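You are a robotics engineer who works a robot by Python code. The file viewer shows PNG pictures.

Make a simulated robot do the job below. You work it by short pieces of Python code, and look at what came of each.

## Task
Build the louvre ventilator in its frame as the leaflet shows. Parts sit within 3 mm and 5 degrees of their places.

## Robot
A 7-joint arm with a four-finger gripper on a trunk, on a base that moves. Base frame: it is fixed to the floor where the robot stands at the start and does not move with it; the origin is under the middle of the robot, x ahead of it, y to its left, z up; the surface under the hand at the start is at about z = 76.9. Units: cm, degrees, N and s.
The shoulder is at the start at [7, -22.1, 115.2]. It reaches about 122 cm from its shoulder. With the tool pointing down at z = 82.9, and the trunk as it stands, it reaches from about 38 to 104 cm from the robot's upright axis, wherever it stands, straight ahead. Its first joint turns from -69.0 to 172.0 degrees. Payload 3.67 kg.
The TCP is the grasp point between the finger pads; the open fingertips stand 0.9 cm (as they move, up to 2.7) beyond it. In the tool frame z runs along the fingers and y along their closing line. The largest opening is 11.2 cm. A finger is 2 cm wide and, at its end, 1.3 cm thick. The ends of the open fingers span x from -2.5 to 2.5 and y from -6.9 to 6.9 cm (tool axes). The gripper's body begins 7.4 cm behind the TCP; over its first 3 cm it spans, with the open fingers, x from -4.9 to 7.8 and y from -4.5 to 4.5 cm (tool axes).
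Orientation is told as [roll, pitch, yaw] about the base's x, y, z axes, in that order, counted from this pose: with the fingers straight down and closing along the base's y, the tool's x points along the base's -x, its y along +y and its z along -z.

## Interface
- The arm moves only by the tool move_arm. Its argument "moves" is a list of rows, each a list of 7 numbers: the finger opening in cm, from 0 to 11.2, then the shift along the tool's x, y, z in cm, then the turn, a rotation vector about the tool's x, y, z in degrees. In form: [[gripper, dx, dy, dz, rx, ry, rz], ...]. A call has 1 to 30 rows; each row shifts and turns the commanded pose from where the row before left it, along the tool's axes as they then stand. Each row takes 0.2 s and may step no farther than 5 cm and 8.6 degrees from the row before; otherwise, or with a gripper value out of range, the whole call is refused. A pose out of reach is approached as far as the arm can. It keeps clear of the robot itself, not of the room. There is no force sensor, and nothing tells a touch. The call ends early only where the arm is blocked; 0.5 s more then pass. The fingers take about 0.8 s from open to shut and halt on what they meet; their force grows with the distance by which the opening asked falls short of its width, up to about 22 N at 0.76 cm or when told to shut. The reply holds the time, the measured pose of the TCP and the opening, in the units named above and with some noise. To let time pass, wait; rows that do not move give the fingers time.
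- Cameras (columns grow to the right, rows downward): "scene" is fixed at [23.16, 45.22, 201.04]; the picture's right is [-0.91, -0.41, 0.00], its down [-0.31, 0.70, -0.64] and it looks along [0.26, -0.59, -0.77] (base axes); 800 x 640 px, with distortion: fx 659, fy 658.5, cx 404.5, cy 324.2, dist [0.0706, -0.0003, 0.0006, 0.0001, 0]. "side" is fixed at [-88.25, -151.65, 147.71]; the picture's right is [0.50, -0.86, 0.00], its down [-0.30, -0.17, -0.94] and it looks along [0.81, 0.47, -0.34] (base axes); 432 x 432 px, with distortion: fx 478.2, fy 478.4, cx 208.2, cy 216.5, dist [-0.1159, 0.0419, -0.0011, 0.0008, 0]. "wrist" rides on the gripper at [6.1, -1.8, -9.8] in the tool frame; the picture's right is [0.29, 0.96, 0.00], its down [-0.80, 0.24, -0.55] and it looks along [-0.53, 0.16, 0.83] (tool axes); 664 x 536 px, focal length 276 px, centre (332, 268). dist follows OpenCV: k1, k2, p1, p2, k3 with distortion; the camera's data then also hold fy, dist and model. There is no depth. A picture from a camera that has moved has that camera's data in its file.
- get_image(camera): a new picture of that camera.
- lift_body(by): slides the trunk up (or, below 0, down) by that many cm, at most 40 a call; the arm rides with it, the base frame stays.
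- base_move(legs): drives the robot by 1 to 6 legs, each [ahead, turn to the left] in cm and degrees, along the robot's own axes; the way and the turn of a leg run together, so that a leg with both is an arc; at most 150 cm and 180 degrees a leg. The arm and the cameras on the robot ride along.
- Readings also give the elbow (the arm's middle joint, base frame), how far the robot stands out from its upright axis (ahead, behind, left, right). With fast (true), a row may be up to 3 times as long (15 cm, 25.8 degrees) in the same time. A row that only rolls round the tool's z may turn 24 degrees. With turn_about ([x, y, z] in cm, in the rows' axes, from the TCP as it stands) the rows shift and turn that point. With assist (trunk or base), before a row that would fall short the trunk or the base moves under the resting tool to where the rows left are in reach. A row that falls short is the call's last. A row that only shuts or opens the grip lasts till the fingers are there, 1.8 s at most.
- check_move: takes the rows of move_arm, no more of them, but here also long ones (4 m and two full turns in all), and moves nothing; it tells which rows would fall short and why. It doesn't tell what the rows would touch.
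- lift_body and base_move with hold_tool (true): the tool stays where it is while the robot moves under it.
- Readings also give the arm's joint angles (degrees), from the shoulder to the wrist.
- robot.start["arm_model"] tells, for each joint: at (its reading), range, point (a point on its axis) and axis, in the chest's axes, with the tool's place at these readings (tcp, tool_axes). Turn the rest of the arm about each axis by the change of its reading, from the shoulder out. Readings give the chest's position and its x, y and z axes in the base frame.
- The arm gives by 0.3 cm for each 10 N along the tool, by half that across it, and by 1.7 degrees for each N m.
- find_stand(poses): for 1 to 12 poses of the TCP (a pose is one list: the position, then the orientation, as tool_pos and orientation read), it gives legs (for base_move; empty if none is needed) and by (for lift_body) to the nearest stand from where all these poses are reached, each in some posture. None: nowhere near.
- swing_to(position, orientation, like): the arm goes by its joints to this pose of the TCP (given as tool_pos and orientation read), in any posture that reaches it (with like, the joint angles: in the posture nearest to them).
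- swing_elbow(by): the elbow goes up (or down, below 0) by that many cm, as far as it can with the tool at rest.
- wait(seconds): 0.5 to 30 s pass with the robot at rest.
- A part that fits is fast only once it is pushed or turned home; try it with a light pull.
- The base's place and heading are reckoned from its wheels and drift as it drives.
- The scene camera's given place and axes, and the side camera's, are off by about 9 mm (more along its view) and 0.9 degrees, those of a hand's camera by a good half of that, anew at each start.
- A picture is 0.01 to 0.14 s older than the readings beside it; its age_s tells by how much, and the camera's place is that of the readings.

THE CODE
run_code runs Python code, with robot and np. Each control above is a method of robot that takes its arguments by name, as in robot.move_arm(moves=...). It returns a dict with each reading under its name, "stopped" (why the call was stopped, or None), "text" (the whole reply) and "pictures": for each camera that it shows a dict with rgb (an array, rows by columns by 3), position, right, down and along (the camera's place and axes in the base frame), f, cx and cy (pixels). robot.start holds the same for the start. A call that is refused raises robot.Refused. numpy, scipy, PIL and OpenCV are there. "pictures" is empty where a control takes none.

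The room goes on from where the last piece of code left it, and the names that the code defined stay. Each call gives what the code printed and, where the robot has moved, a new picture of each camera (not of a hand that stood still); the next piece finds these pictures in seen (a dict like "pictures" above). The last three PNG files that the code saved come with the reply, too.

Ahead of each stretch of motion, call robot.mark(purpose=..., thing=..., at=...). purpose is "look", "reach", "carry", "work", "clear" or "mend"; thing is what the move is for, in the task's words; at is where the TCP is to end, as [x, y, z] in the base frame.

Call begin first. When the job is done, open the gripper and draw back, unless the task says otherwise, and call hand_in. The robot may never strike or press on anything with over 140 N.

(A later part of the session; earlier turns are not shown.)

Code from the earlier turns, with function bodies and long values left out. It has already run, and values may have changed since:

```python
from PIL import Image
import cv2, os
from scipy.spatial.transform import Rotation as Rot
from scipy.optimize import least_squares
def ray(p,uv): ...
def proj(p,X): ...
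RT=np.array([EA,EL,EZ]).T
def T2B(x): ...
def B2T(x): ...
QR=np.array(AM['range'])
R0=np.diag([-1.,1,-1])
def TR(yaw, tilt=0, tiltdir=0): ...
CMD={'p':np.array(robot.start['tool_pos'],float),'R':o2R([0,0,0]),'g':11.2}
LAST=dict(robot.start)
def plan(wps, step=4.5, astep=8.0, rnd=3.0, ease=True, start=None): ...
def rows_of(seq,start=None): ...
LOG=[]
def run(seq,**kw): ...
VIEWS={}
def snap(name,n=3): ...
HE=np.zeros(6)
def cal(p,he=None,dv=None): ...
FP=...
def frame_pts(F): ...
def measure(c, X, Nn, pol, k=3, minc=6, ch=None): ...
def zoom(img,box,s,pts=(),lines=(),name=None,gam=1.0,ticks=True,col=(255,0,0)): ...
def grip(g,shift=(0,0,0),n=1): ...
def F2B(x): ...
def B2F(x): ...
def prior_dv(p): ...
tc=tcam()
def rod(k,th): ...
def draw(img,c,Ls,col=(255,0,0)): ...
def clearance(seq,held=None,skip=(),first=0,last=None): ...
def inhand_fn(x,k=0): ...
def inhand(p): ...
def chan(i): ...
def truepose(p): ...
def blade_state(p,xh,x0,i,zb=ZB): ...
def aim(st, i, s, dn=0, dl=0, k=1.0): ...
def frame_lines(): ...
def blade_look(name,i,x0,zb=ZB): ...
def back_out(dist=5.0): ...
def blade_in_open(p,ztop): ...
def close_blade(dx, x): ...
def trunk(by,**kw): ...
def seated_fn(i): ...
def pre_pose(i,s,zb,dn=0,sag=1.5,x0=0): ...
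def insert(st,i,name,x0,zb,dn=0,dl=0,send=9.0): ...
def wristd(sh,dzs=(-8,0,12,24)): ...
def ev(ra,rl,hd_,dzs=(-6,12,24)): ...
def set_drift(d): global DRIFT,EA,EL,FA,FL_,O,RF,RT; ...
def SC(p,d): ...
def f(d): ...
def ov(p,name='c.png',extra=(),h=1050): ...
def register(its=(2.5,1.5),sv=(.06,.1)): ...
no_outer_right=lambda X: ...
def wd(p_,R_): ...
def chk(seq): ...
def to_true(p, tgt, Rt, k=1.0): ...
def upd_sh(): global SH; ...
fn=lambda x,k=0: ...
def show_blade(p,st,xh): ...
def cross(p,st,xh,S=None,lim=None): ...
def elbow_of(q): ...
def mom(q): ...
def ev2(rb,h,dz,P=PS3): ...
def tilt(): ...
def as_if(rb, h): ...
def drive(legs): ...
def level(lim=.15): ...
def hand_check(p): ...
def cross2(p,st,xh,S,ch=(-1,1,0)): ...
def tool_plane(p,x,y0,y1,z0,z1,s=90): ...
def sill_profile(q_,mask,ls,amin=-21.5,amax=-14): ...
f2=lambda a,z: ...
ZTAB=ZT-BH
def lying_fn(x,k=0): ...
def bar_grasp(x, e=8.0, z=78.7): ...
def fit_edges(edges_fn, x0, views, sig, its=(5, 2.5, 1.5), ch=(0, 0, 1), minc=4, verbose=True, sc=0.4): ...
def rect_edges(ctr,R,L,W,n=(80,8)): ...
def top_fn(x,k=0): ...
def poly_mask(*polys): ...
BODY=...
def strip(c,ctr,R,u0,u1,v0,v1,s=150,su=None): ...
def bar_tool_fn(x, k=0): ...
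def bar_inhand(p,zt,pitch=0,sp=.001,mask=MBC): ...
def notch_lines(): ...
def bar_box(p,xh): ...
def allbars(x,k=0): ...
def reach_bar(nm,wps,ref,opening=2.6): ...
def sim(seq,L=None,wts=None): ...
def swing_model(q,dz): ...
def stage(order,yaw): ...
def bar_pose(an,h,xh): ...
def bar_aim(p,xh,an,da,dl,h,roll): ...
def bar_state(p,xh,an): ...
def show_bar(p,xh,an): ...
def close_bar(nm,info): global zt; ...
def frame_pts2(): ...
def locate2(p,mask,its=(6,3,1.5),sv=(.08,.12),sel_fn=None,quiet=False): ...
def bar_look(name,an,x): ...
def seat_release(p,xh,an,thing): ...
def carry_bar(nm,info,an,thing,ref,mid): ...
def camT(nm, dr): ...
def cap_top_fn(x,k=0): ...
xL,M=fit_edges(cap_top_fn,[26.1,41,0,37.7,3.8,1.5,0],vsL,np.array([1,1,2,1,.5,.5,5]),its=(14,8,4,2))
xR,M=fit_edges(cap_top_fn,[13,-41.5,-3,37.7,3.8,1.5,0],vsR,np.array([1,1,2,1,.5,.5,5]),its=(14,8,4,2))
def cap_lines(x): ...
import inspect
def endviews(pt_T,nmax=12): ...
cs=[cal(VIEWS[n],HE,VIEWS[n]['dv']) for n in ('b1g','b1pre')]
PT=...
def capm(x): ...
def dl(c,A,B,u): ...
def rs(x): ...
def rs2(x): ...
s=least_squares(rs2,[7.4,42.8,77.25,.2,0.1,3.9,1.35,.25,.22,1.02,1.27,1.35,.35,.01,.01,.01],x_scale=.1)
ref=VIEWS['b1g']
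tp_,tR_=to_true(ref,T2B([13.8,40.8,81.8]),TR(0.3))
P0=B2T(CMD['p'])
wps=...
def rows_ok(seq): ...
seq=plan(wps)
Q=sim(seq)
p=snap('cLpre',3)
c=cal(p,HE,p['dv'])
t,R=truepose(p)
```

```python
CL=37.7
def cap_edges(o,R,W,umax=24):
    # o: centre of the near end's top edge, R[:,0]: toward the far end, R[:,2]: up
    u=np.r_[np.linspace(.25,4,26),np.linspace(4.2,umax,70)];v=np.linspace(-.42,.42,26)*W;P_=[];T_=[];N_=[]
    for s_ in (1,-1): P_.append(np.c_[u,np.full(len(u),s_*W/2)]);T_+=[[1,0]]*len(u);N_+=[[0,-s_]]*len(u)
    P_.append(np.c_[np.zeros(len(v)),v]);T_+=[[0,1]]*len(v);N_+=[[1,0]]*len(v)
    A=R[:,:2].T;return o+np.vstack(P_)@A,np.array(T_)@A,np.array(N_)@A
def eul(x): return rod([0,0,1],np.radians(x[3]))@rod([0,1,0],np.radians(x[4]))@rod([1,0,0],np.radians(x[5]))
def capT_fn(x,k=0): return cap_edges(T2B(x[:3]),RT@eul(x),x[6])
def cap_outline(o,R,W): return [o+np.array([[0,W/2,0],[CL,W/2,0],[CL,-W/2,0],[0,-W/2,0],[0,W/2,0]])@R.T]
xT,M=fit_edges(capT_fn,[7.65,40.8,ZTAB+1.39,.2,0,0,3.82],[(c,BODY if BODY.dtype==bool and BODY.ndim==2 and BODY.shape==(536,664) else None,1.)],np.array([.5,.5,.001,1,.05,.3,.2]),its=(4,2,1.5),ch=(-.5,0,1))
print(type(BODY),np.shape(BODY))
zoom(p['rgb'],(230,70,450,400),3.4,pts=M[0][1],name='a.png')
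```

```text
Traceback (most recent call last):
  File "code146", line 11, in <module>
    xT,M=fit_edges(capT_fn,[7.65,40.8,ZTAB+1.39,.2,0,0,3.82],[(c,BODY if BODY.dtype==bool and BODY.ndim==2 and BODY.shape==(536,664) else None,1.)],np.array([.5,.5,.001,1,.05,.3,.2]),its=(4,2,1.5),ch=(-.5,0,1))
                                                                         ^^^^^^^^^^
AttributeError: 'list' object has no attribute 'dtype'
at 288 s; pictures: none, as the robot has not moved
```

```python
print(BODY)
MBODY=poly_mask([BODY]) if np.ndim(BODY)==2 else poly_mask(BODY)
xT,M=fit_edges(capT_fn,[7.65,40.8,ZTAB+1.39,.2,0,0,3.82],[(c,MBODY,1.)],np.array([.5,.5,.001,1,.05,.3,.2]),its=(4,2,1.5),ch=(-.5,0,1))
zoom(p['rgb'],(230,70,450,400),3.4,pts=M[0][1],name='a.png');
```

```text
[[0, 400], [110, 370], [170, 330], [245, 345], [255, 383], [380, 400], [500, 415], [520, 395], [600, 420], [664, 500], [664, 536], [0, 536]]
fit [ 7.64  40.786 77.27   0.079 -0.078  0.002  3.869] sd [0.003 0.004 0.001 0.021 0.047 0.3   0.005] [(200, 0.15)]
at 288 s; pictures: a.png
```

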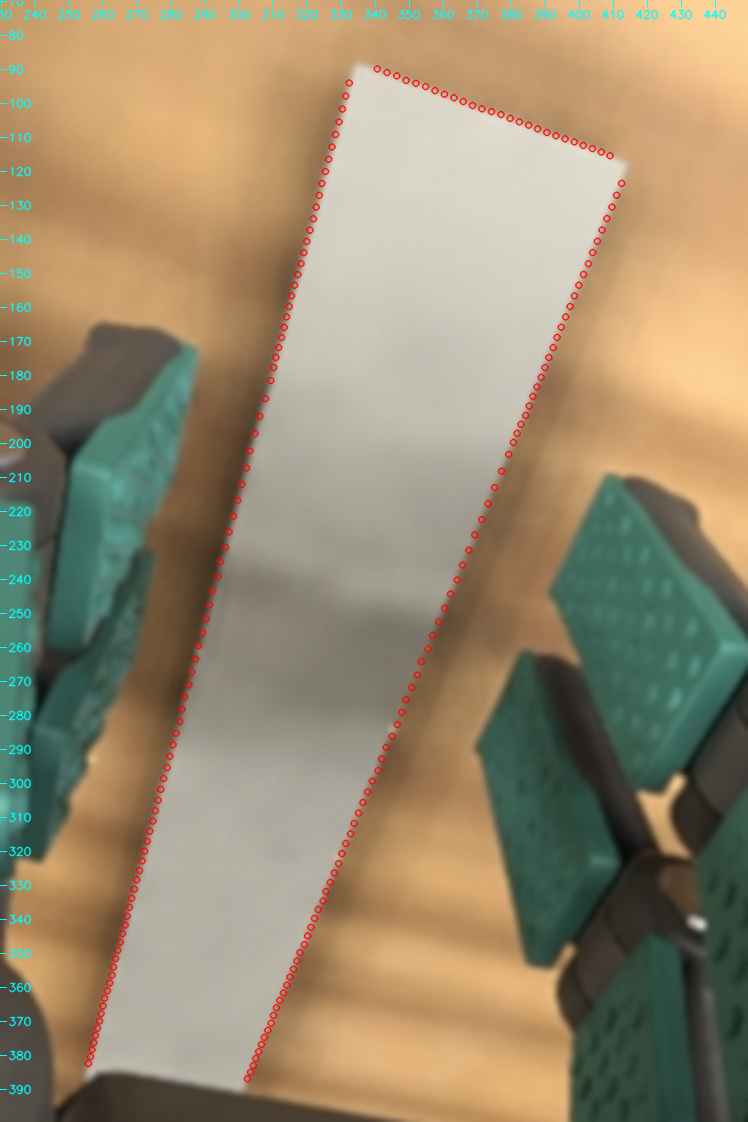

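```python
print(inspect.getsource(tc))
ct=tc(p)
for u in [(409.5,209.5),(384,261.5),(287,171.5),(392,244),(369.5,289),(449,260),(410.5,322)]:
    d=ray(ct,np.array([u],float))[0]
    for X in (2.45,.55,-.55,-2.45):
        s_=(X-ct['position'][0])/d[0];print(u,X,np.round(ct['position']+s_*d,2),end=' | ')
    print()
```

```text
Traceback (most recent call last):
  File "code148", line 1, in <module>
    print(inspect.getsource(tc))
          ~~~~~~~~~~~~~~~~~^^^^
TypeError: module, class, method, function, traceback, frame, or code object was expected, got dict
at 288 s; pictures: none, as the robot has not moved
```

```python
ct=tc;print({k:v for k,v in tc.items() if k!='rgb'})
for u in [(409.5,209.5),(384,261.5),(287,171.5),(392,244),(369.5,289),(449,260),(410.5,322)]:
    d=ray(ct,np.array([u],float))[0]
    print(u,end=' ')
    for X in (2.45,.55,-.55,-2.45):
        s_=(X-ct['position'][0])/d[0];print(np.round(ct['position']+s_*d,2),end=' | ')
    print()
```

```text
{'position': array([ 5.939, -1.878, -9.649]), 'right': array([0.292, 0.956, 0.004]), 'down': array([-0.8  ,  0.246, -0.547]), 'along': array([-0.524,  0.157,  0.837]), 'f': 275.9, 'cx': 331.5, 'cy': 267.5}
(409.5, 209.5) [2.45 2.91 2.5 ] | [0.55 5.52 9.12] | [-0.55  7.03 12.95] | [-2.45  9.63 19.56] | 
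(384, 261.5) [ 2.45  0.7  -3.08] | [0.55 2.1  0.49] | [-0.55  2.92  2.56] | [-2.45  4.32  6.14] | 
(287, 171.5) [ 2.45 -2.87  2.57] | [ 0.55 -3.4   9.22] | [-0.55 -3.72 13.08] | [-2.45 -4.25 19.73] | 
(392, 244) [ 2.45  1.2  -1.78] | [0.55 2.87 2.5 ] | [-0.55  3.84  4.98] | [-2.45  5.52  9.27] | 
(369.5, 289) [ 2.45  0.09 -4.58] | [ 0.55  1.16 -1.81] | [-0.55  1.78 -0.21] | [-2.45  2.85  2.55] | 
(449, 260) [ 2.45  3.26 -1.78] | [0.55 6.07 2.51] | [-0.55  7.69  4.99] | [-2.45 10.49  9.28] | 
(410.5, 322) [ 2.45  0.92 -5.4 ] | [ 0.55  2.44 -3.08] | [-0.55  3.32 -1.74] | [-2.45  4.84  0.58] |
at 288 s; pictures: none, as the robot has not moved
```

```python
tp_,tR_=to_true(p,T2B([13.93,40.795,78.8]),TR(0.08))
run(plan([(tp_,tR_,4.7)],step=2.0))
pg=snap('cLg',3);pg['dv']=prior_dv(pg)
t,R=truepose(pg);print(B2T(t),Rot.from_matrix(R@TR(0).T).as_rotvec(degrees=True)@RT)
def capH_fn(x,k=0):
    # in the tool frame: near end toward +x, up is -z
    return cap_edges(x[:3],R0.T@eul(x),x[6])
print(R0)
xg,M=fit_edges(capT_fn,xT,[(cal(pg,HE,pg['dv']),MBODY,1.)],np.array([.5,.5,.5,1,.2,.3,.002]),its=(6,2,1.5),ch=(-.5,0,1))
print('cap in tool frame',(T2B(xg[:3])-t)@R)
zoom(pg['rgb'],(230,50,470,400),3.2,pts=M[0][1],name='a.png');
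```

```text
t 289.2 T [13.959 40.779 78.87 ] err [-0.301 -0.074  0.441] rot [ 0.244  0.541 -0.252] g 4.71 q [110, 33, 17, 87, -53, -35, 77] chest 126.99 
[13.964 40.767 78.847] [0.171 0.243 0.413]
[[-1.  0.  0.]
 [ 0.  1.  0.]
 [ 0.  0. -1.]]
fit [ 7.62  40.771 77.255  0.076 -0.486  0.036  3.869] sd [0.003 0.003 0.018 0.025 0.101 0.298 0.002] [(170, 0.09)]
cap in tool frame [6.337 0.044 1.619]
at 289 s; pictures: scene, wrist, side, a.png
```

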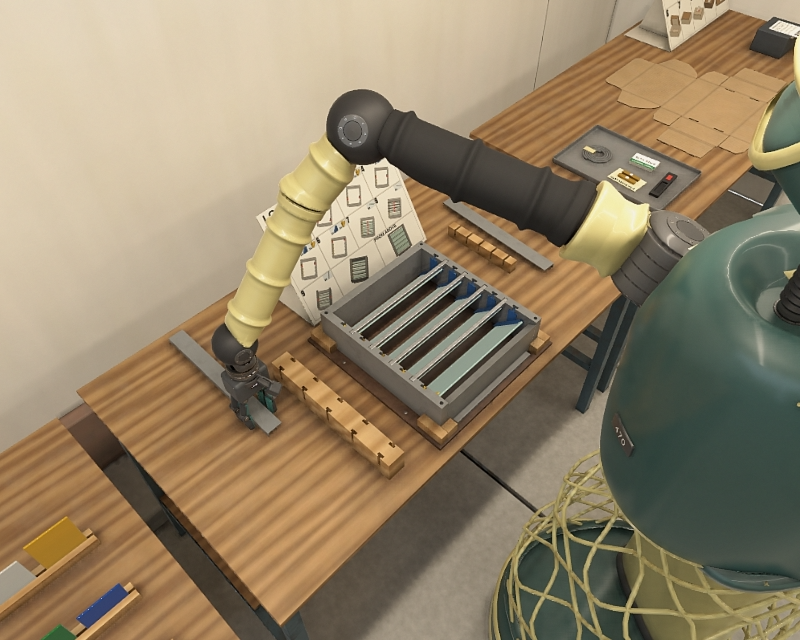

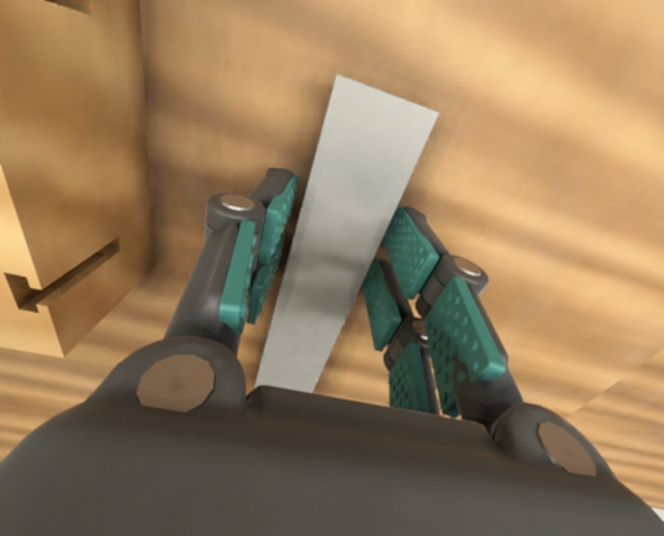

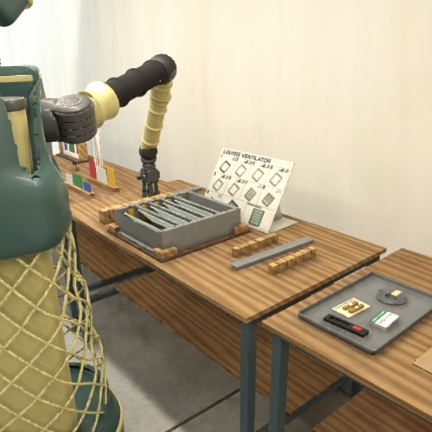

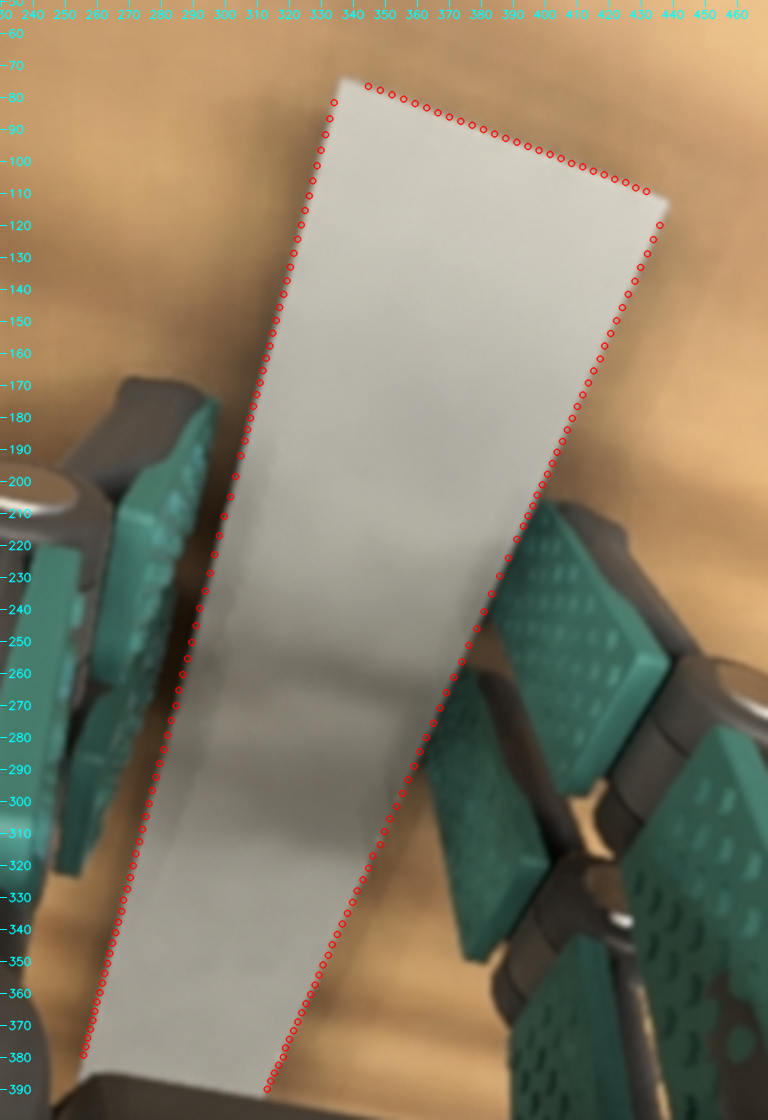

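```python
grip(0.)
pc=snap('cLc',3);pc['dv']=prior_dv(pc)
t,R=truepose(pc);print(B2T(t),Rot.from_matrix(R@TR(0).T).as_rotvec(degrees=True)@RT)
print('cap level in tool frame',Rot.from_matrix(R0@R.T@RT).as_euler('ZYX',degrees=True))
MCAP=MBODY|poly_mask([[255,160],[318,160],[300,250],[275,345],[235,345]],[[385,190],[460,200],[420,330],[335,300]])
def cap_inhand(q_,x0=None,mask=None,ch=(0,0,1),show=None):
    x0=np.array([6.34,0,1.62,0,0,0,3.869]) if x0 is None else x0
    x,M=fit_edges(capH_fn,x0,[(dict(tc,rgb=q_['rgb']),MCAP if mask is None else mask,1.)],np.array([.5,.5,.5,1,1,.3,.002]),its=(5,2,1.5),ch=ch)
    if show: zoom(q_['rgb'],(230,50,470,400),3.2,pts=M[0][1],name=show)
    return x
xc=cap_inhand(pc,ch=(-.5,0,1),show='a.png')
```

```text
t 289.9 T [13.996 40.793 78.84 ] err [-0.263 -0.06   0.411] rot [ 0.146  0.34  -0.651] g 3.83 q [110, 32, 17, 87, -53, -35, 78] chest 126.99 
[13.993 40.801 78.737] [-0.05   0.074  0.022]
cap level in tool frame [-0.022 -0.074  0.05 ]
fit [ 6.379  0.001  1.576  0.045 -0.666  0.038  3.869] sd [0.003 0.004 0.021 0.03  0.127 0.298 0.002] [(103, 0.09)]
at 290 s; pictures: scene, wrist, side, a.png
```

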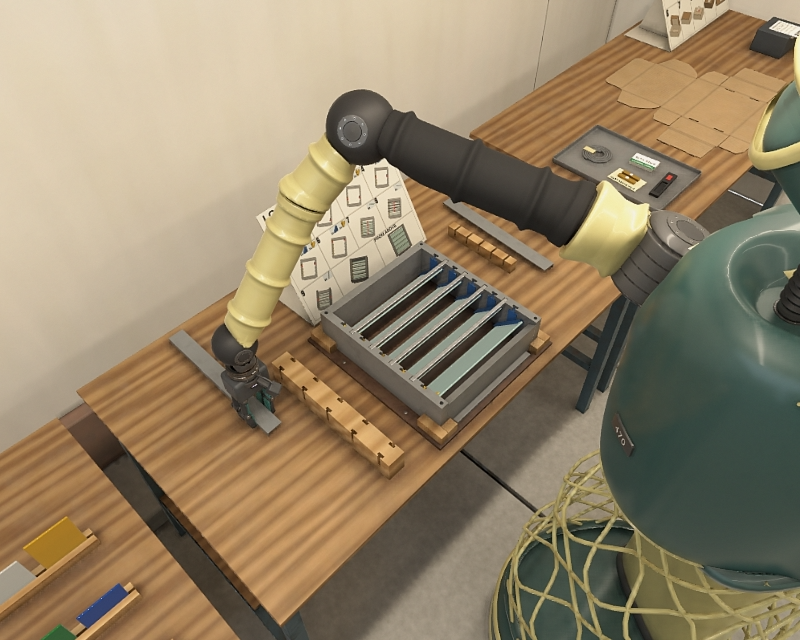

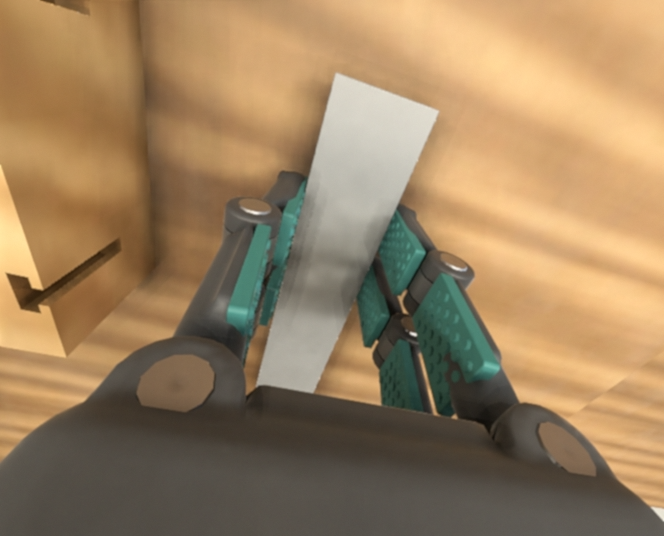

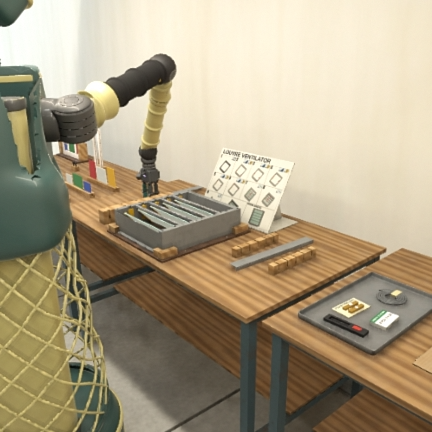

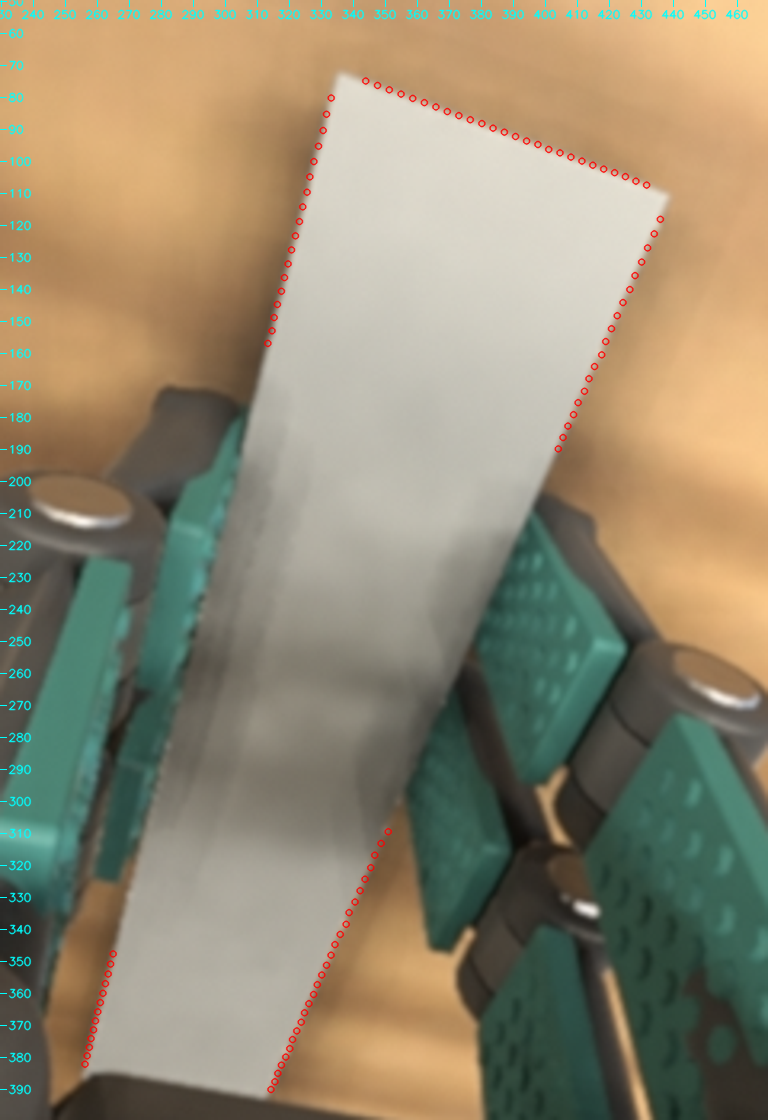

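```python
PIN_Y=1.36;CW=3.85;CH=1.39;CT=.25
PB=-.6 # bias of the pitch fit
def cap_pose(q_,x):
    t,R=truepose(q_);x=np.array(x);x[4]-=PB;return t+R@x[:3],R@R0.T@eul(x)
def cap_target(sg,da,dl,h,pitch,dyaw=0,roll=0):
    # near pin's tip at the hole + (da,dl), h above the jamb's top; far end raised by pitch
    Rc=RT@rod([0,0,1],np.radians(FP['yaw']+dyaw))@rod([0,1,0],np.radians(-pitch))@rod([1,0,0],np.radians(roll))
    tip=F2B([-17.823+da,sg*15.988+dl,h]);return tip-Rc@[1.027,sg*(CW/2-PIN_Y),-CH],Rc
def cap_aim(q_,x,sg,*a,**k):
    o,Rc=cap_pose(q_,x);o1,R1=cap_target(sg,*a,**k);t,R=truepose(q_);Q_=R1@Rc.T;c0=q_['cmd']
    return c0['p']+(o1+Q_@(t-o))-t,Q_@c0['R'],0.
def cap_state(q_,x,sg):
    o,Rc=cap_pose(q_,x);n_=B2F(o+Rc@[1.027,sg*(CW/2-PIN_Y),-CH])-[-17.823,sg*15.988,0];f_=B2F(o+Rc@[CL-1.027,sg*(CW/2-PIN_Y),-CH])-[17.823,sg*15.988,0]
    print('near pin tip',np.round(n_,3),'far pin tip',np.round(f_,3),'roll',round(float(np.degrees(np.arcsin(Rc[2,1]))),2));return n_,f_
hv=cap_aim(pc,xc,1,0,0,.9,1.3)
print(B2T(hv[0]))
HELD=np.array([[x_,y_,z_] for x_ in np.linspace(6.4,-31.3,39) for y_ in (-1.93,1.93) for z_ in (1.6,3.0)])
P0=B2T(CMD['p']);H_=B2T(hv[0])
wps=[(T2B(P0+[-.5,0,5]),CMD['R'],0,3),(T2B([-1,32,90]),hv[1],0,8),(T2B(H_+[.5,2,2]),hv[1],0,2),hv]
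seq=plan(wps);print(len(seq),clearance(seq,HELD,first=1));print(chk(seq))
Q=sim(seq);print(np.round(Q[::2]));print([np.round(mom(q)) for q in Q[::3]])
```

```text
[-11.966  15.108  89.564]
11 {'frame': (0.4, 10), 'rack': (2.8, 3), 'table': (5.3, 1)}
every row is in reach
[[112.  32.  17.  88. -53. -36.  78.]
 [122.  31.  11. 101. -57. -32.  85.]
 [129.  26.   5. 114. -61. -24.  95.]
 [135.  19.  -3. 126. -66. -14. 104.]
 [135.   3. -14. 137. -69.   8. 112.]
 [128.  -7. -22. 142. -60.  23. 103.]]
[array([ 51., -40.]), array([ 46., -37.]), array([ 41., -33.]), array([ 37., -25.])]
at 290 s; pictures: scene, wrist, side
```

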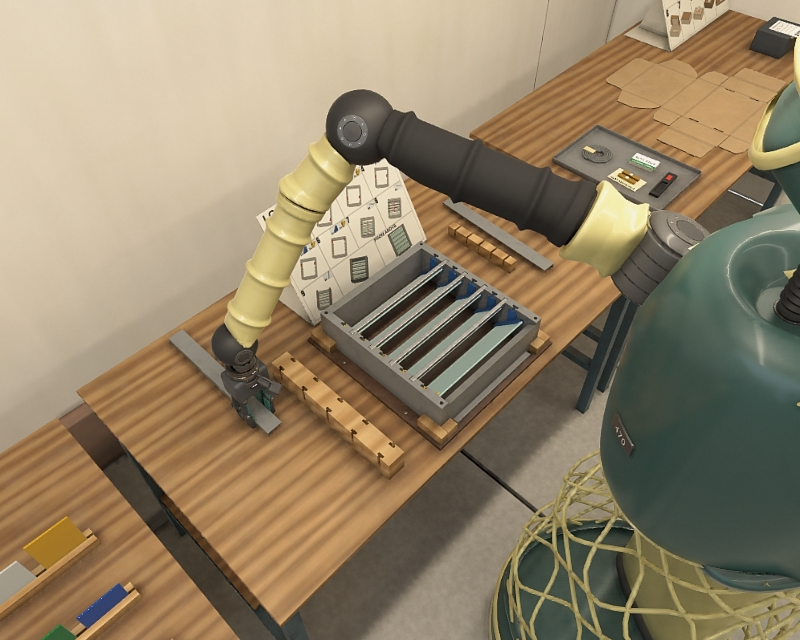

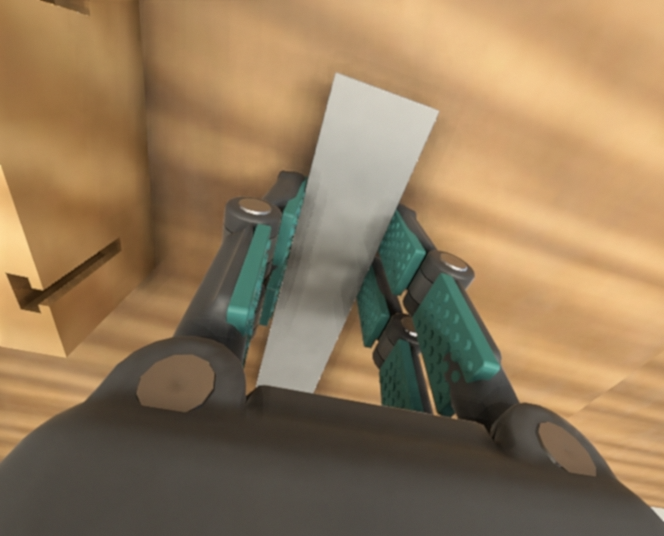

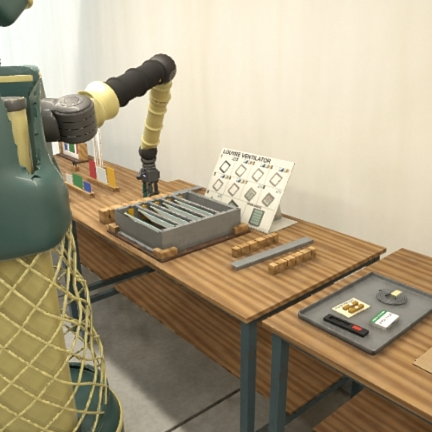

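```python
print(QR);print([round(wd(s_[0],s_[1]),1) for s_ in seq]);print(robot.start['text'][:1500]);print(LAST.keys());print(LAST['text'])
import re
print([ (round(l[0]['time'],0) if 'time' in l[0] else None, round(l[0]['chest position'][2],1)) for l in LOG[::8]])
```

```text
[[ -66.  170.]
 [ -23.  147.]
 [-147.  147.]
 [   2.  144.]
 [-164.  164.]
 [-115.  115.]
 [-172.  172.]]
[np.float64(77.2), np.float64(73.9), np.float64(69.6), np.float64(65.2), np.float64(60.8), np.float64(56.4), np.float64(52.1), np.float64(47.9), np.float64(43.8), np.float64(40.2), np.float64(39.6)]
t: 0.0
tool_pos: [42.67, -59.71, 108.08]
orientation: [0.1, 0.0, 0.0]
gripper_width: 11.21
joint angles: [169.5, 11.8, -45.0, 123.4, -1.2, -40.8, -45.3]
elbow: [18.63, -35.36, 164.17]
trunk travel left (down, up): [-60.0, 24.0]
robot x, y, heading: [0.16, -0.06, 0.1]
stands out: [49.7, 28.0, 30.0, 67.6]
chest position: [-0.03, -0.08, 115.22]
chest axes: [[1.0, 0.0, -0.0001], [0.0, 1.0, 0.0005], [0.0001, -0.0005, 1.0]]
dict_keys(['stopped', 'text', 't', 'tool_pos', 'orientation', 'gripper_width', 'joint angles', 'elbow', "joints allow a turn about the tool's z of", 'trunk travel left (down, up)', 'robot x, y, heading', 'stands out', 'chest position', 'chest axes', 'pictures'])
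t: 289.9
tool_pos: [86.07, -15.88, 78.84]
orientation: [0.0, 0.1, -21.0]
gripper_width: 3.83
joint angles: [110.5, 32.2, 17.1, 86.9, -53.1, -34.6, 77.9]
elbow: [67.58, -38.55, 139.31]
joints allow a turn about the tool's z of: [170.0, -260.0]
trunk travel left (down, up): [-71.8, 12.2]
robot x, y, heading: [-1.24, -26.12, 33.9]
stands out: [84.7, 28.0, 30.0, 58.0]
chest position: [-1.01, -26.15, 126.99]
chest axes: [[0.8274, 0.5616, -0.0004], [-0.5616, 0.8274, 0.0007], [0.0007, -0.0003, 1.0]]
[(None, 115.3), (None, 115.3), (None, 115.1), (None, 115.3), (None, 115.1), (None, 115.3), (None, 115.3), (None, 115.2), (None, 115.2), (None, 115.3), (None, 139.2), (None, 139.3), (None, 127.2), (None, 126.7), (None, 127.3), (None, 126.8), (None, 127.0), (None, 127.0)]
at 290 s; pictures: none, as the robot has not moved
```

```python
robot.mark(purpose='carry',thing='left cover strip (cap)',at=list(F2B([-12.5,15.4,1.85])))
trunk(7);upd_sh();level()
pl=snap('cLl',3);pl['dv']=prior_dv(pl)
xl=cap_inhand(pl,xc,ch=(-.5,0,1),show='a.png')
t,R=truepose(pl);print(B2T(t),Rot.from_matrix(R@TR(0).T).as_rotvec(degrees=True)@RT)
```

```text
t 291.3 T [13.986 40.597 85.65 ] err [-0.274 -0.257  0.221] rot [ 0.048  0.04  -0.551] g 3.83 q [110, 32, 17, 87, -54, -34, 78] chest 134.16 
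pitch 0.04 roll 0.03 M [ 51. -39.] [-1.08, -26.14, 134.16] [-1.24, -26.12, 33.9]
fit [ 6.376  0.011  1.631  0.047 -0.64   0.078  3.869] sd [0.003 0.004 0.021 0.031 0.13  0.298 0.002] [(102, 0.1)]
[14.001 40.698 85.655] [-0.108 -0.162  0.107]
at 291 s; pictures: scene, wrist, side, a.png
```

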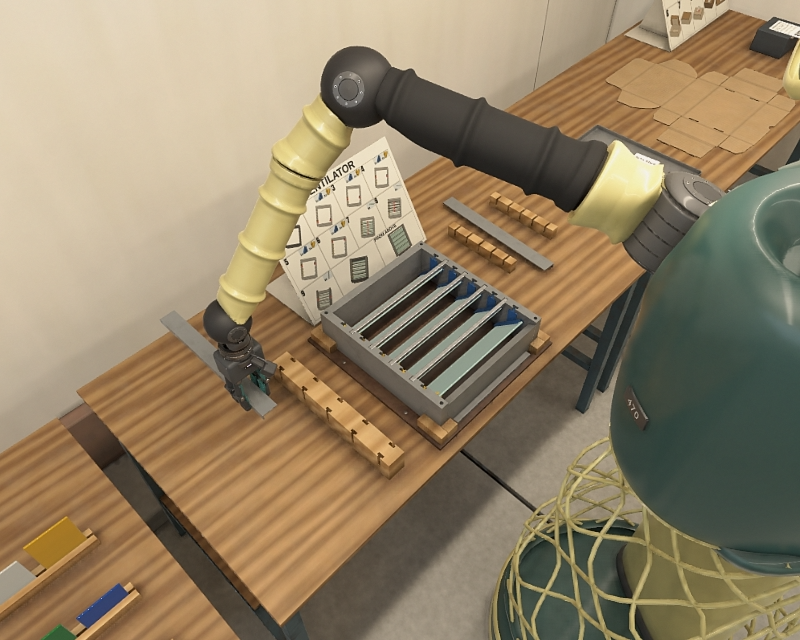

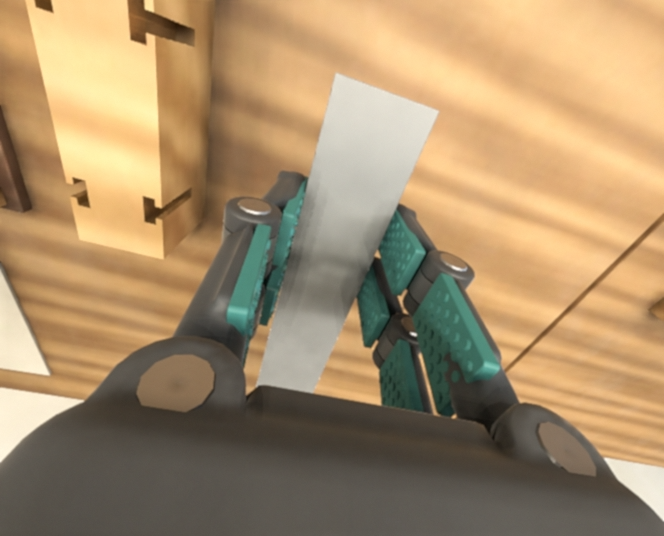

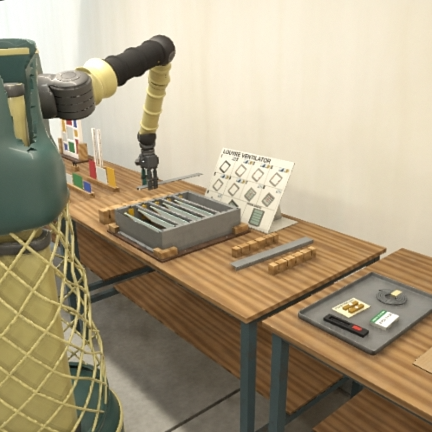

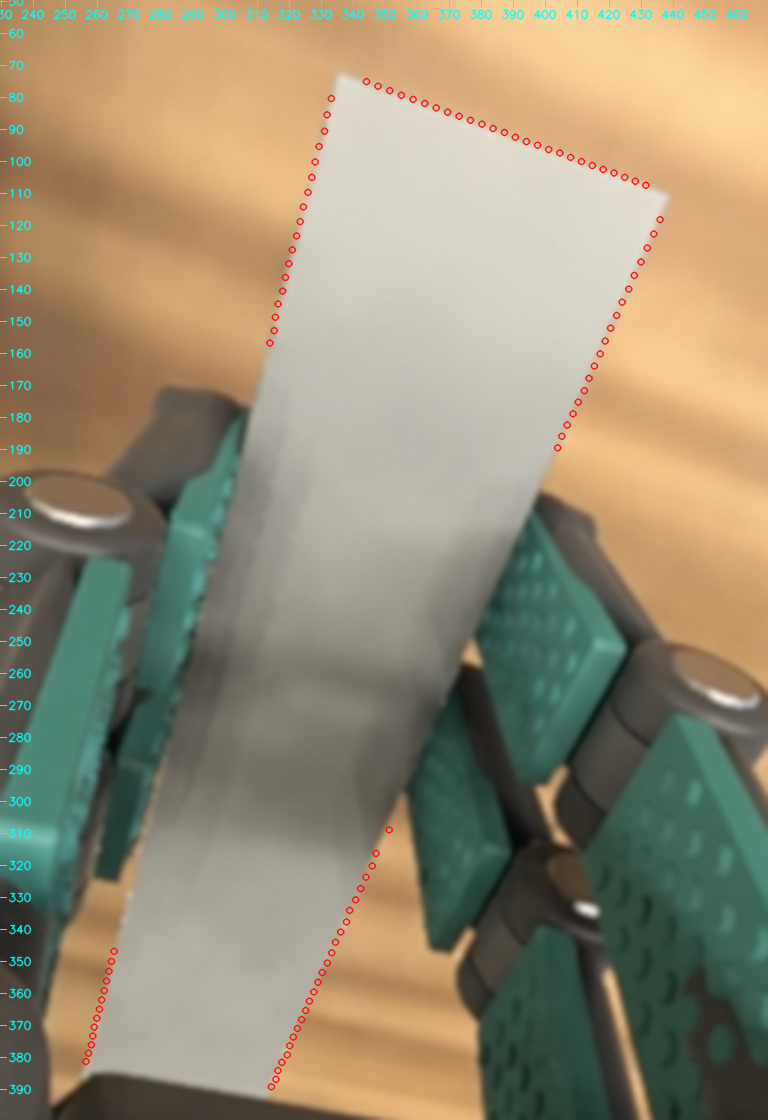

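```python
xh=(xc+xl)/2
hv=cap_aim(pl,xh,1,0.2,0,.8,1.3);H_=B2T(hv[0])
wps=[(T2B([0,31,91]),hv[1],0,8),(T2B(H_+[.5,2,2]),hv[1],0,2),hv]
seq=plan(wps);print(len(seq),clearance(seq,HELD,first=0),[round(wd(s_[0],s_[1]),1) for s_ in seq])
for s_ in seq: print(np.round(B2T(s_[0]),1))
txt=chk(seq);print(txt)
cl=clearance(seq,HELD,first=0,last=-1)
assert 'every row' in txt and cl.get('rack',(9,))[0]>2 and cl.get('frame',(9,))[0]>1 and cl.get('leaf',(9,))[0]>2
run(seq);level()
p=snap('cLp',4)
def capmask(q_,x,grow=5):
    o=x[:3];R=R0.T@eul(x);m=np.zeros((536,664),np.uint8)
    V=np.array([[u,s_*CW/2,z] for u in (0,30) for s_ in (1,-1) for z in (0,-CH)])@R.T+o
    cv2.fillConvexPoly(m,cv2.convexHull(proj(tc,V).round().astype(np.int32)),1)
    m|=poly_mask([[270,163],[312,170],[260,390],[160,345],[220,205]],[[390,198],[420,205],[480,255],[530,410],[365,410],[345,300]]).astype(np.uint8)
    return (cv2.dilate(m,np.ones((grow,grow),np.uint8))>0)|MBODY
MK=capmask(p,xh);locate2(p,MK)
ov(p,'a.png',h=1100)
cap_state(p,xh,1)
```

```text
10 {'frame': (0.4, 9), 'rack': (3.8, 2)} [np.float64(75.7), np.float64(71.4), np.float64(67.1), np.float64(62.7), np.float64(58.5), np.float64(54.4), np.float64(50.4), np.float64(46.6), np.float64(43.3), np.float64(43.0)]
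[12.4 39.6 86.1]
[ 9.1 37.3 87.5]
[ 5.7 34.9 88.8]
[ 2.5 32.4 89.9]
[-0.7 29.6 90.7]
[-3.6 26.5 91.1]
[-6.3 23.3 91.3]
[-9.  20.  91.5]
[-11.4  16.6  90.9]
[-11.8  15.2  89.6]
every row is in reach
t 293.8 T [-12.301  15.218  89.95 ] err [-0.524  0.011  0.376] rot [ 0.305  0.128 -0.276] g 3.83 q [118, -7, -21, 139, -49, 28, 97] chest 134.03 
pitch 0.02 roll 0.02 M [ 39. -25.] [-1.21, -26.17, 134.03] [-1.24, -26.12, 33.9]
locate n 34 med 0.08 dv-prior [ 0.135 -0.     0.026  0.096  0.041 -0.044] sd [0.027 0.08  0.042 0.094 0.089 0.094]
near pin tip [0.142 0.134 0.996] far pin tip [0.134 0.26  1.754] roll 0.36
at 294 s; pictures: scene, wrist, side, a.png
```

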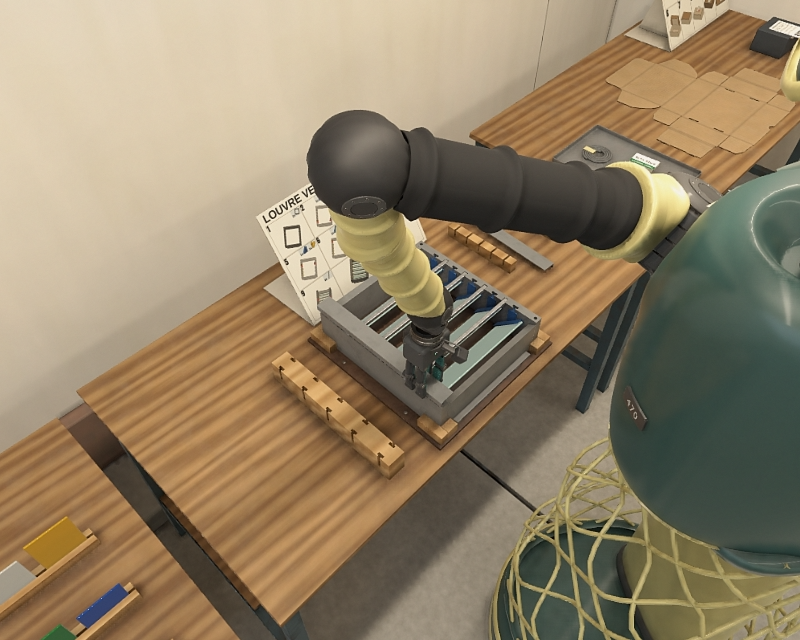

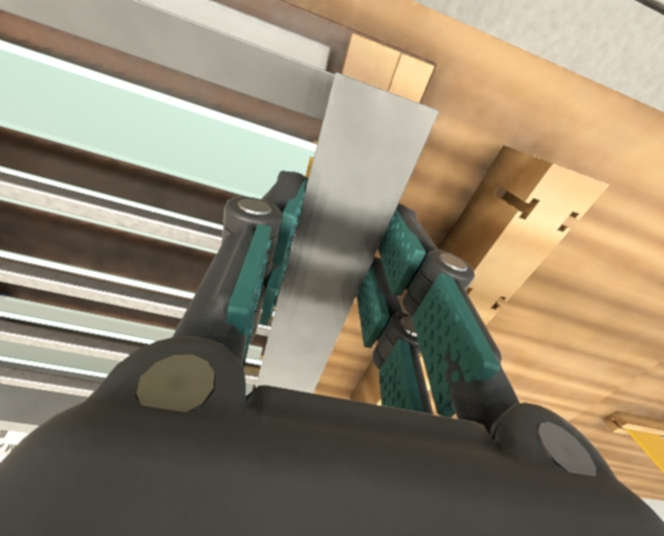

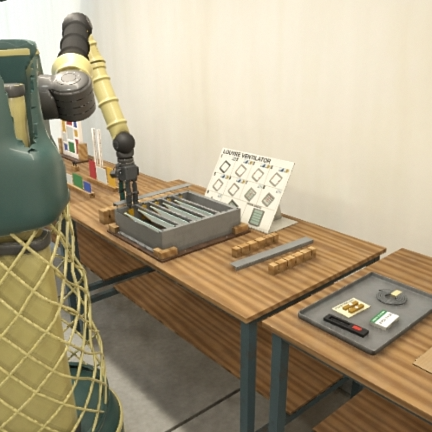

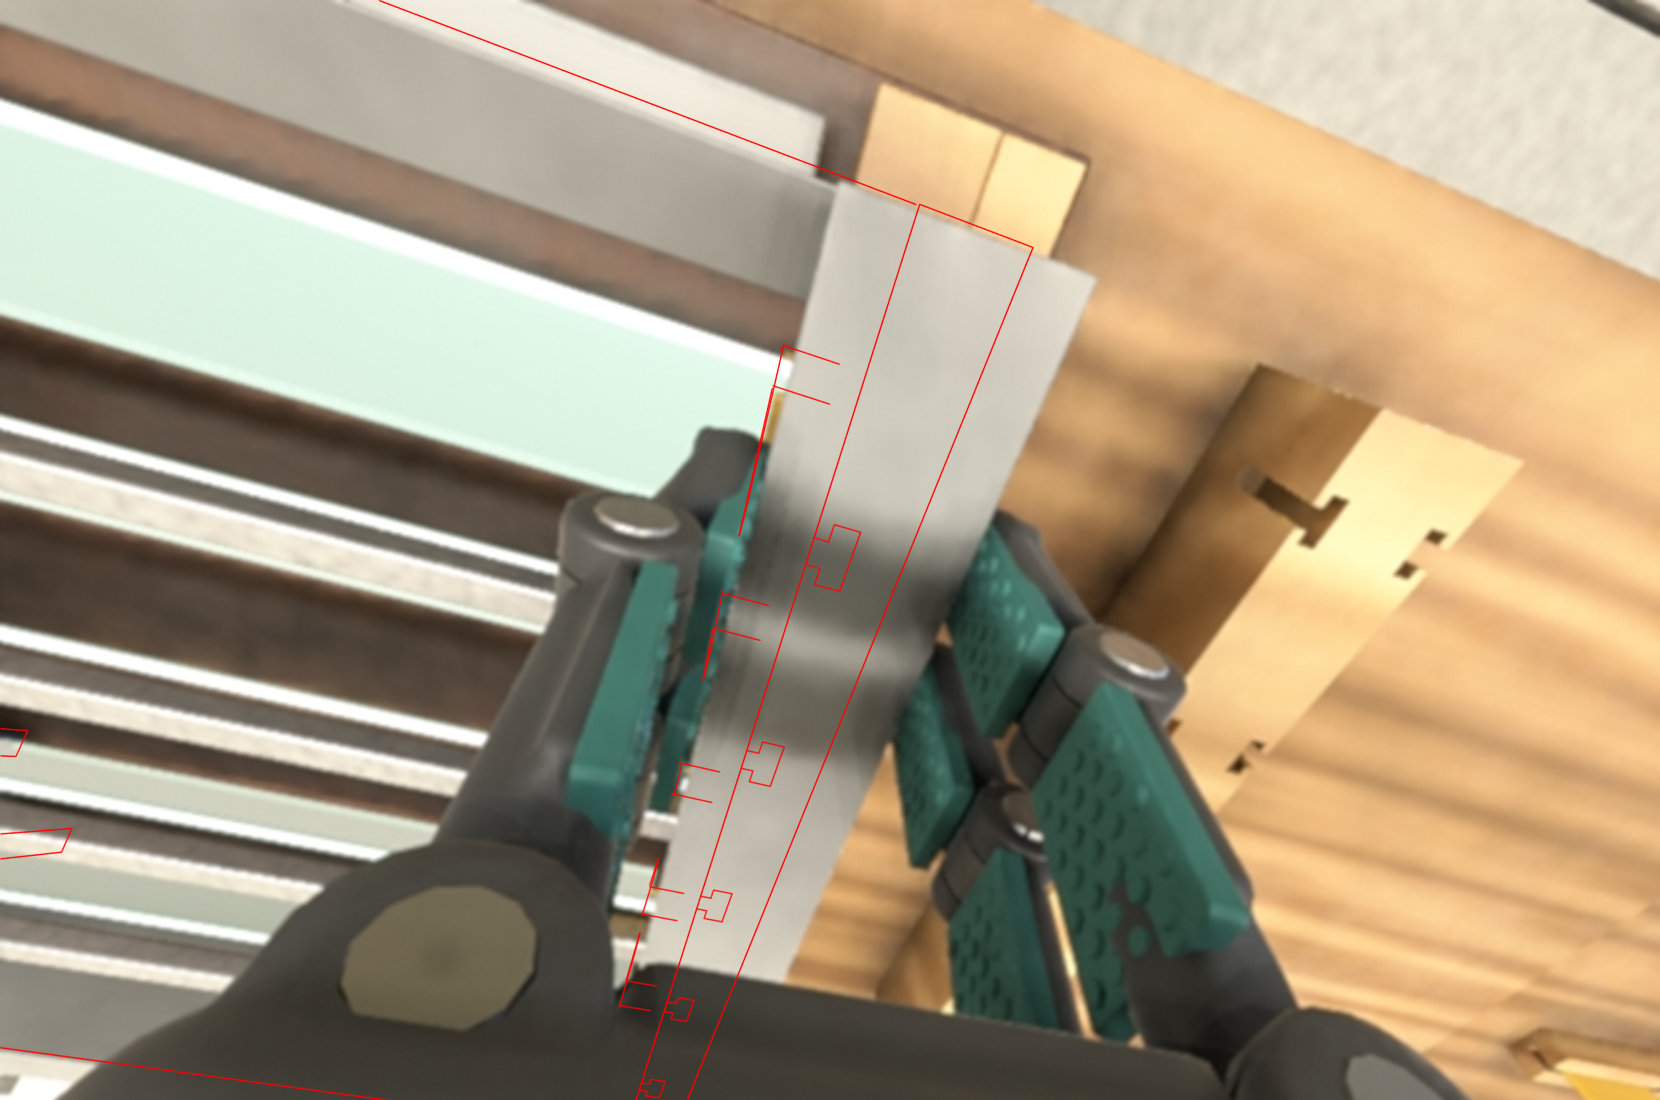

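```python
print(FP)
for o in endviews([-20.5,17,78])[:30]: print(o, 'dv' in VIEWS[o[1]], round(VIEWS[o[1]]['r']['t']))
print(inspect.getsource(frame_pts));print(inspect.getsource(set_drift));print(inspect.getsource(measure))
zoom(p['rgb'],(270,10,450,200),7,name='a.png');
```

```text
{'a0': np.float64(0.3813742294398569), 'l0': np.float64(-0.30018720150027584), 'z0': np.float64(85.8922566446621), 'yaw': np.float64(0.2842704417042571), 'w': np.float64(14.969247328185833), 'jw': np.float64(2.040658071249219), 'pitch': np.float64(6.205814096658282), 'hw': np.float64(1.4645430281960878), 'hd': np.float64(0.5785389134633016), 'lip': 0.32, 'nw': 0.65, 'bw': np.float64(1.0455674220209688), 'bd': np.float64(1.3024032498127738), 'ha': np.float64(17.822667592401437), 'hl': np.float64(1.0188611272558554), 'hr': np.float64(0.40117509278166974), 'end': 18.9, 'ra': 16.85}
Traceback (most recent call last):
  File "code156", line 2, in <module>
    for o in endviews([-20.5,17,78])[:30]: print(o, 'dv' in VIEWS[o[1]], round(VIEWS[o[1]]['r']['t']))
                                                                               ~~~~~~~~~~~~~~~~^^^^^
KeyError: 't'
at 294 s; pictures: none, as the robot has not moved
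```

```python
for o in endviews([-20.5,17,78])[:30]: print(o, 'dv' in VIEWS[o[1]], 'used' in VIEWS[o[1]])
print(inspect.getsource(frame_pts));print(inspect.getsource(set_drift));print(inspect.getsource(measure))
zoom(p['rgb'],(270,10,450,200),7,name='a.png');
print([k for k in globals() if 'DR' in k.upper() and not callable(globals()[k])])
```

```text
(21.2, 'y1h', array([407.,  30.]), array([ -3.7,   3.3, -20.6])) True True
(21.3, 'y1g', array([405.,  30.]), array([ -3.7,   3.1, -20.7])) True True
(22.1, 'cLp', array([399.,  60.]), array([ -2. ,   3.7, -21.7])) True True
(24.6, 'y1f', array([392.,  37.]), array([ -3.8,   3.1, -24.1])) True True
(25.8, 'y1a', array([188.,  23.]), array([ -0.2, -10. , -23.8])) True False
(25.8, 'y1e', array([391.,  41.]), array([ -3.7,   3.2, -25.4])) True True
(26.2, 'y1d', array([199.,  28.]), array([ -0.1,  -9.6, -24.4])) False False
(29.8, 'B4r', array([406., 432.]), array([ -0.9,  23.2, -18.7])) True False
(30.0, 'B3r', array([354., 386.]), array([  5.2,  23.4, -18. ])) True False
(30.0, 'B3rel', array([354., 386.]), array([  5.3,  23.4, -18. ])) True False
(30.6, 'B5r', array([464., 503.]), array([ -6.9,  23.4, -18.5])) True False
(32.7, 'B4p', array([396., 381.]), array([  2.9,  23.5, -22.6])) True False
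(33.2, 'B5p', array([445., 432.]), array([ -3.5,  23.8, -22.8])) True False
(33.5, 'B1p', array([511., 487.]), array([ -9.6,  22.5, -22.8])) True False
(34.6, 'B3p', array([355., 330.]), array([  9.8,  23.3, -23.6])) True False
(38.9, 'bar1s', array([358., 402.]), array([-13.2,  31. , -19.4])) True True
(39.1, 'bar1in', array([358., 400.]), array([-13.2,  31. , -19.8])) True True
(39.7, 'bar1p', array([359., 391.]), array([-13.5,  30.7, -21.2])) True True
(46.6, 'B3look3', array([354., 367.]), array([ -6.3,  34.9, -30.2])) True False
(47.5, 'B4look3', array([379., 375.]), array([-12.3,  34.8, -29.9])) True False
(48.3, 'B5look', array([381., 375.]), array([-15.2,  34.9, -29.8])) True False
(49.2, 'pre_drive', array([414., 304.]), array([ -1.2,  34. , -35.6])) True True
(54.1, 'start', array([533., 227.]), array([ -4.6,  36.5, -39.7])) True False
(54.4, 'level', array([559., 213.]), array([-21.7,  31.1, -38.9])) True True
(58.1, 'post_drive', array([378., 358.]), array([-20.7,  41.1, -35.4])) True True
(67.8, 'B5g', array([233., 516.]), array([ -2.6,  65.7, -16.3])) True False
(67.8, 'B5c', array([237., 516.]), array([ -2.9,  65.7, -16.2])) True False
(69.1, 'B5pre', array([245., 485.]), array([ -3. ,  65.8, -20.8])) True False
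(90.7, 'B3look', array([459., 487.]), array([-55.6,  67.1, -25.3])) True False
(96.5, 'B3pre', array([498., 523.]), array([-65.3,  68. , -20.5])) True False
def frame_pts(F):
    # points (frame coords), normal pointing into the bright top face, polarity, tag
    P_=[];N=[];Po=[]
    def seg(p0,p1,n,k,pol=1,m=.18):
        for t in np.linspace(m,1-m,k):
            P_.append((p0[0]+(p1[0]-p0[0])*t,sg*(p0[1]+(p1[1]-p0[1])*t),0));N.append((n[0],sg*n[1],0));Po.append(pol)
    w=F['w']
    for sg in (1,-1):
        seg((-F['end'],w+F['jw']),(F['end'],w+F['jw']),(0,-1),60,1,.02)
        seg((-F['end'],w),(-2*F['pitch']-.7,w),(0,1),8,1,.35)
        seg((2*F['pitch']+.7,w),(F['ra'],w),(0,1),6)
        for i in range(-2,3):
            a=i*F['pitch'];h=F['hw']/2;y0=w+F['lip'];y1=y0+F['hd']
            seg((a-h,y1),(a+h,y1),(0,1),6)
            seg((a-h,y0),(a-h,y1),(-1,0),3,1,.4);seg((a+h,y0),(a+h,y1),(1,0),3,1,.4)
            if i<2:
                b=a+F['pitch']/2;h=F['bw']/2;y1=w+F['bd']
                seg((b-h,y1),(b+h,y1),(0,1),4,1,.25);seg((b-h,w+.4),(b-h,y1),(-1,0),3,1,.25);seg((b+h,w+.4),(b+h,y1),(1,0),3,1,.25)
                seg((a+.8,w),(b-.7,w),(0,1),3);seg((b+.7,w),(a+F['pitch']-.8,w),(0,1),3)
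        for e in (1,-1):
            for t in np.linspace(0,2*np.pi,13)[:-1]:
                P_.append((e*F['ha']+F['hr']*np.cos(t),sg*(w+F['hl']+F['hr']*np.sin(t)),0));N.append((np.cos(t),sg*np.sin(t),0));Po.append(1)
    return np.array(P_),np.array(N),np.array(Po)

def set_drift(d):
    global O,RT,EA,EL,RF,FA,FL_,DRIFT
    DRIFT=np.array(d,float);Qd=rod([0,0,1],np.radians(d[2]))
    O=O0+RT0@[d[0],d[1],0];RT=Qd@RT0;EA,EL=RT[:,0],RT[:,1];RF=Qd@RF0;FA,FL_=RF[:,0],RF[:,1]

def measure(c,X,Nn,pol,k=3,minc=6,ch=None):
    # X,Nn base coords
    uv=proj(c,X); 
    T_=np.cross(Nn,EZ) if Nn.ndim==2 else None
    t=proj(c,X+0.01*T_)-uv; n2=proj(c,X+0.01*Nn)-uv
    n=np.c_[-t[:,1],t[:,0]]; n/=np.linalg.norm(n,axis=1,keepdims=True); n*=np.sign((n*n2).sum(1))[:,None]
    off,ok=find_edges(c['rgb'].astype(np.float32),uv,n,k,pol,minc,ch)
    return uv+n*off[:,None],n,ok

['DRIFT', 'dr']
at 294 s; pictures: a.png
```

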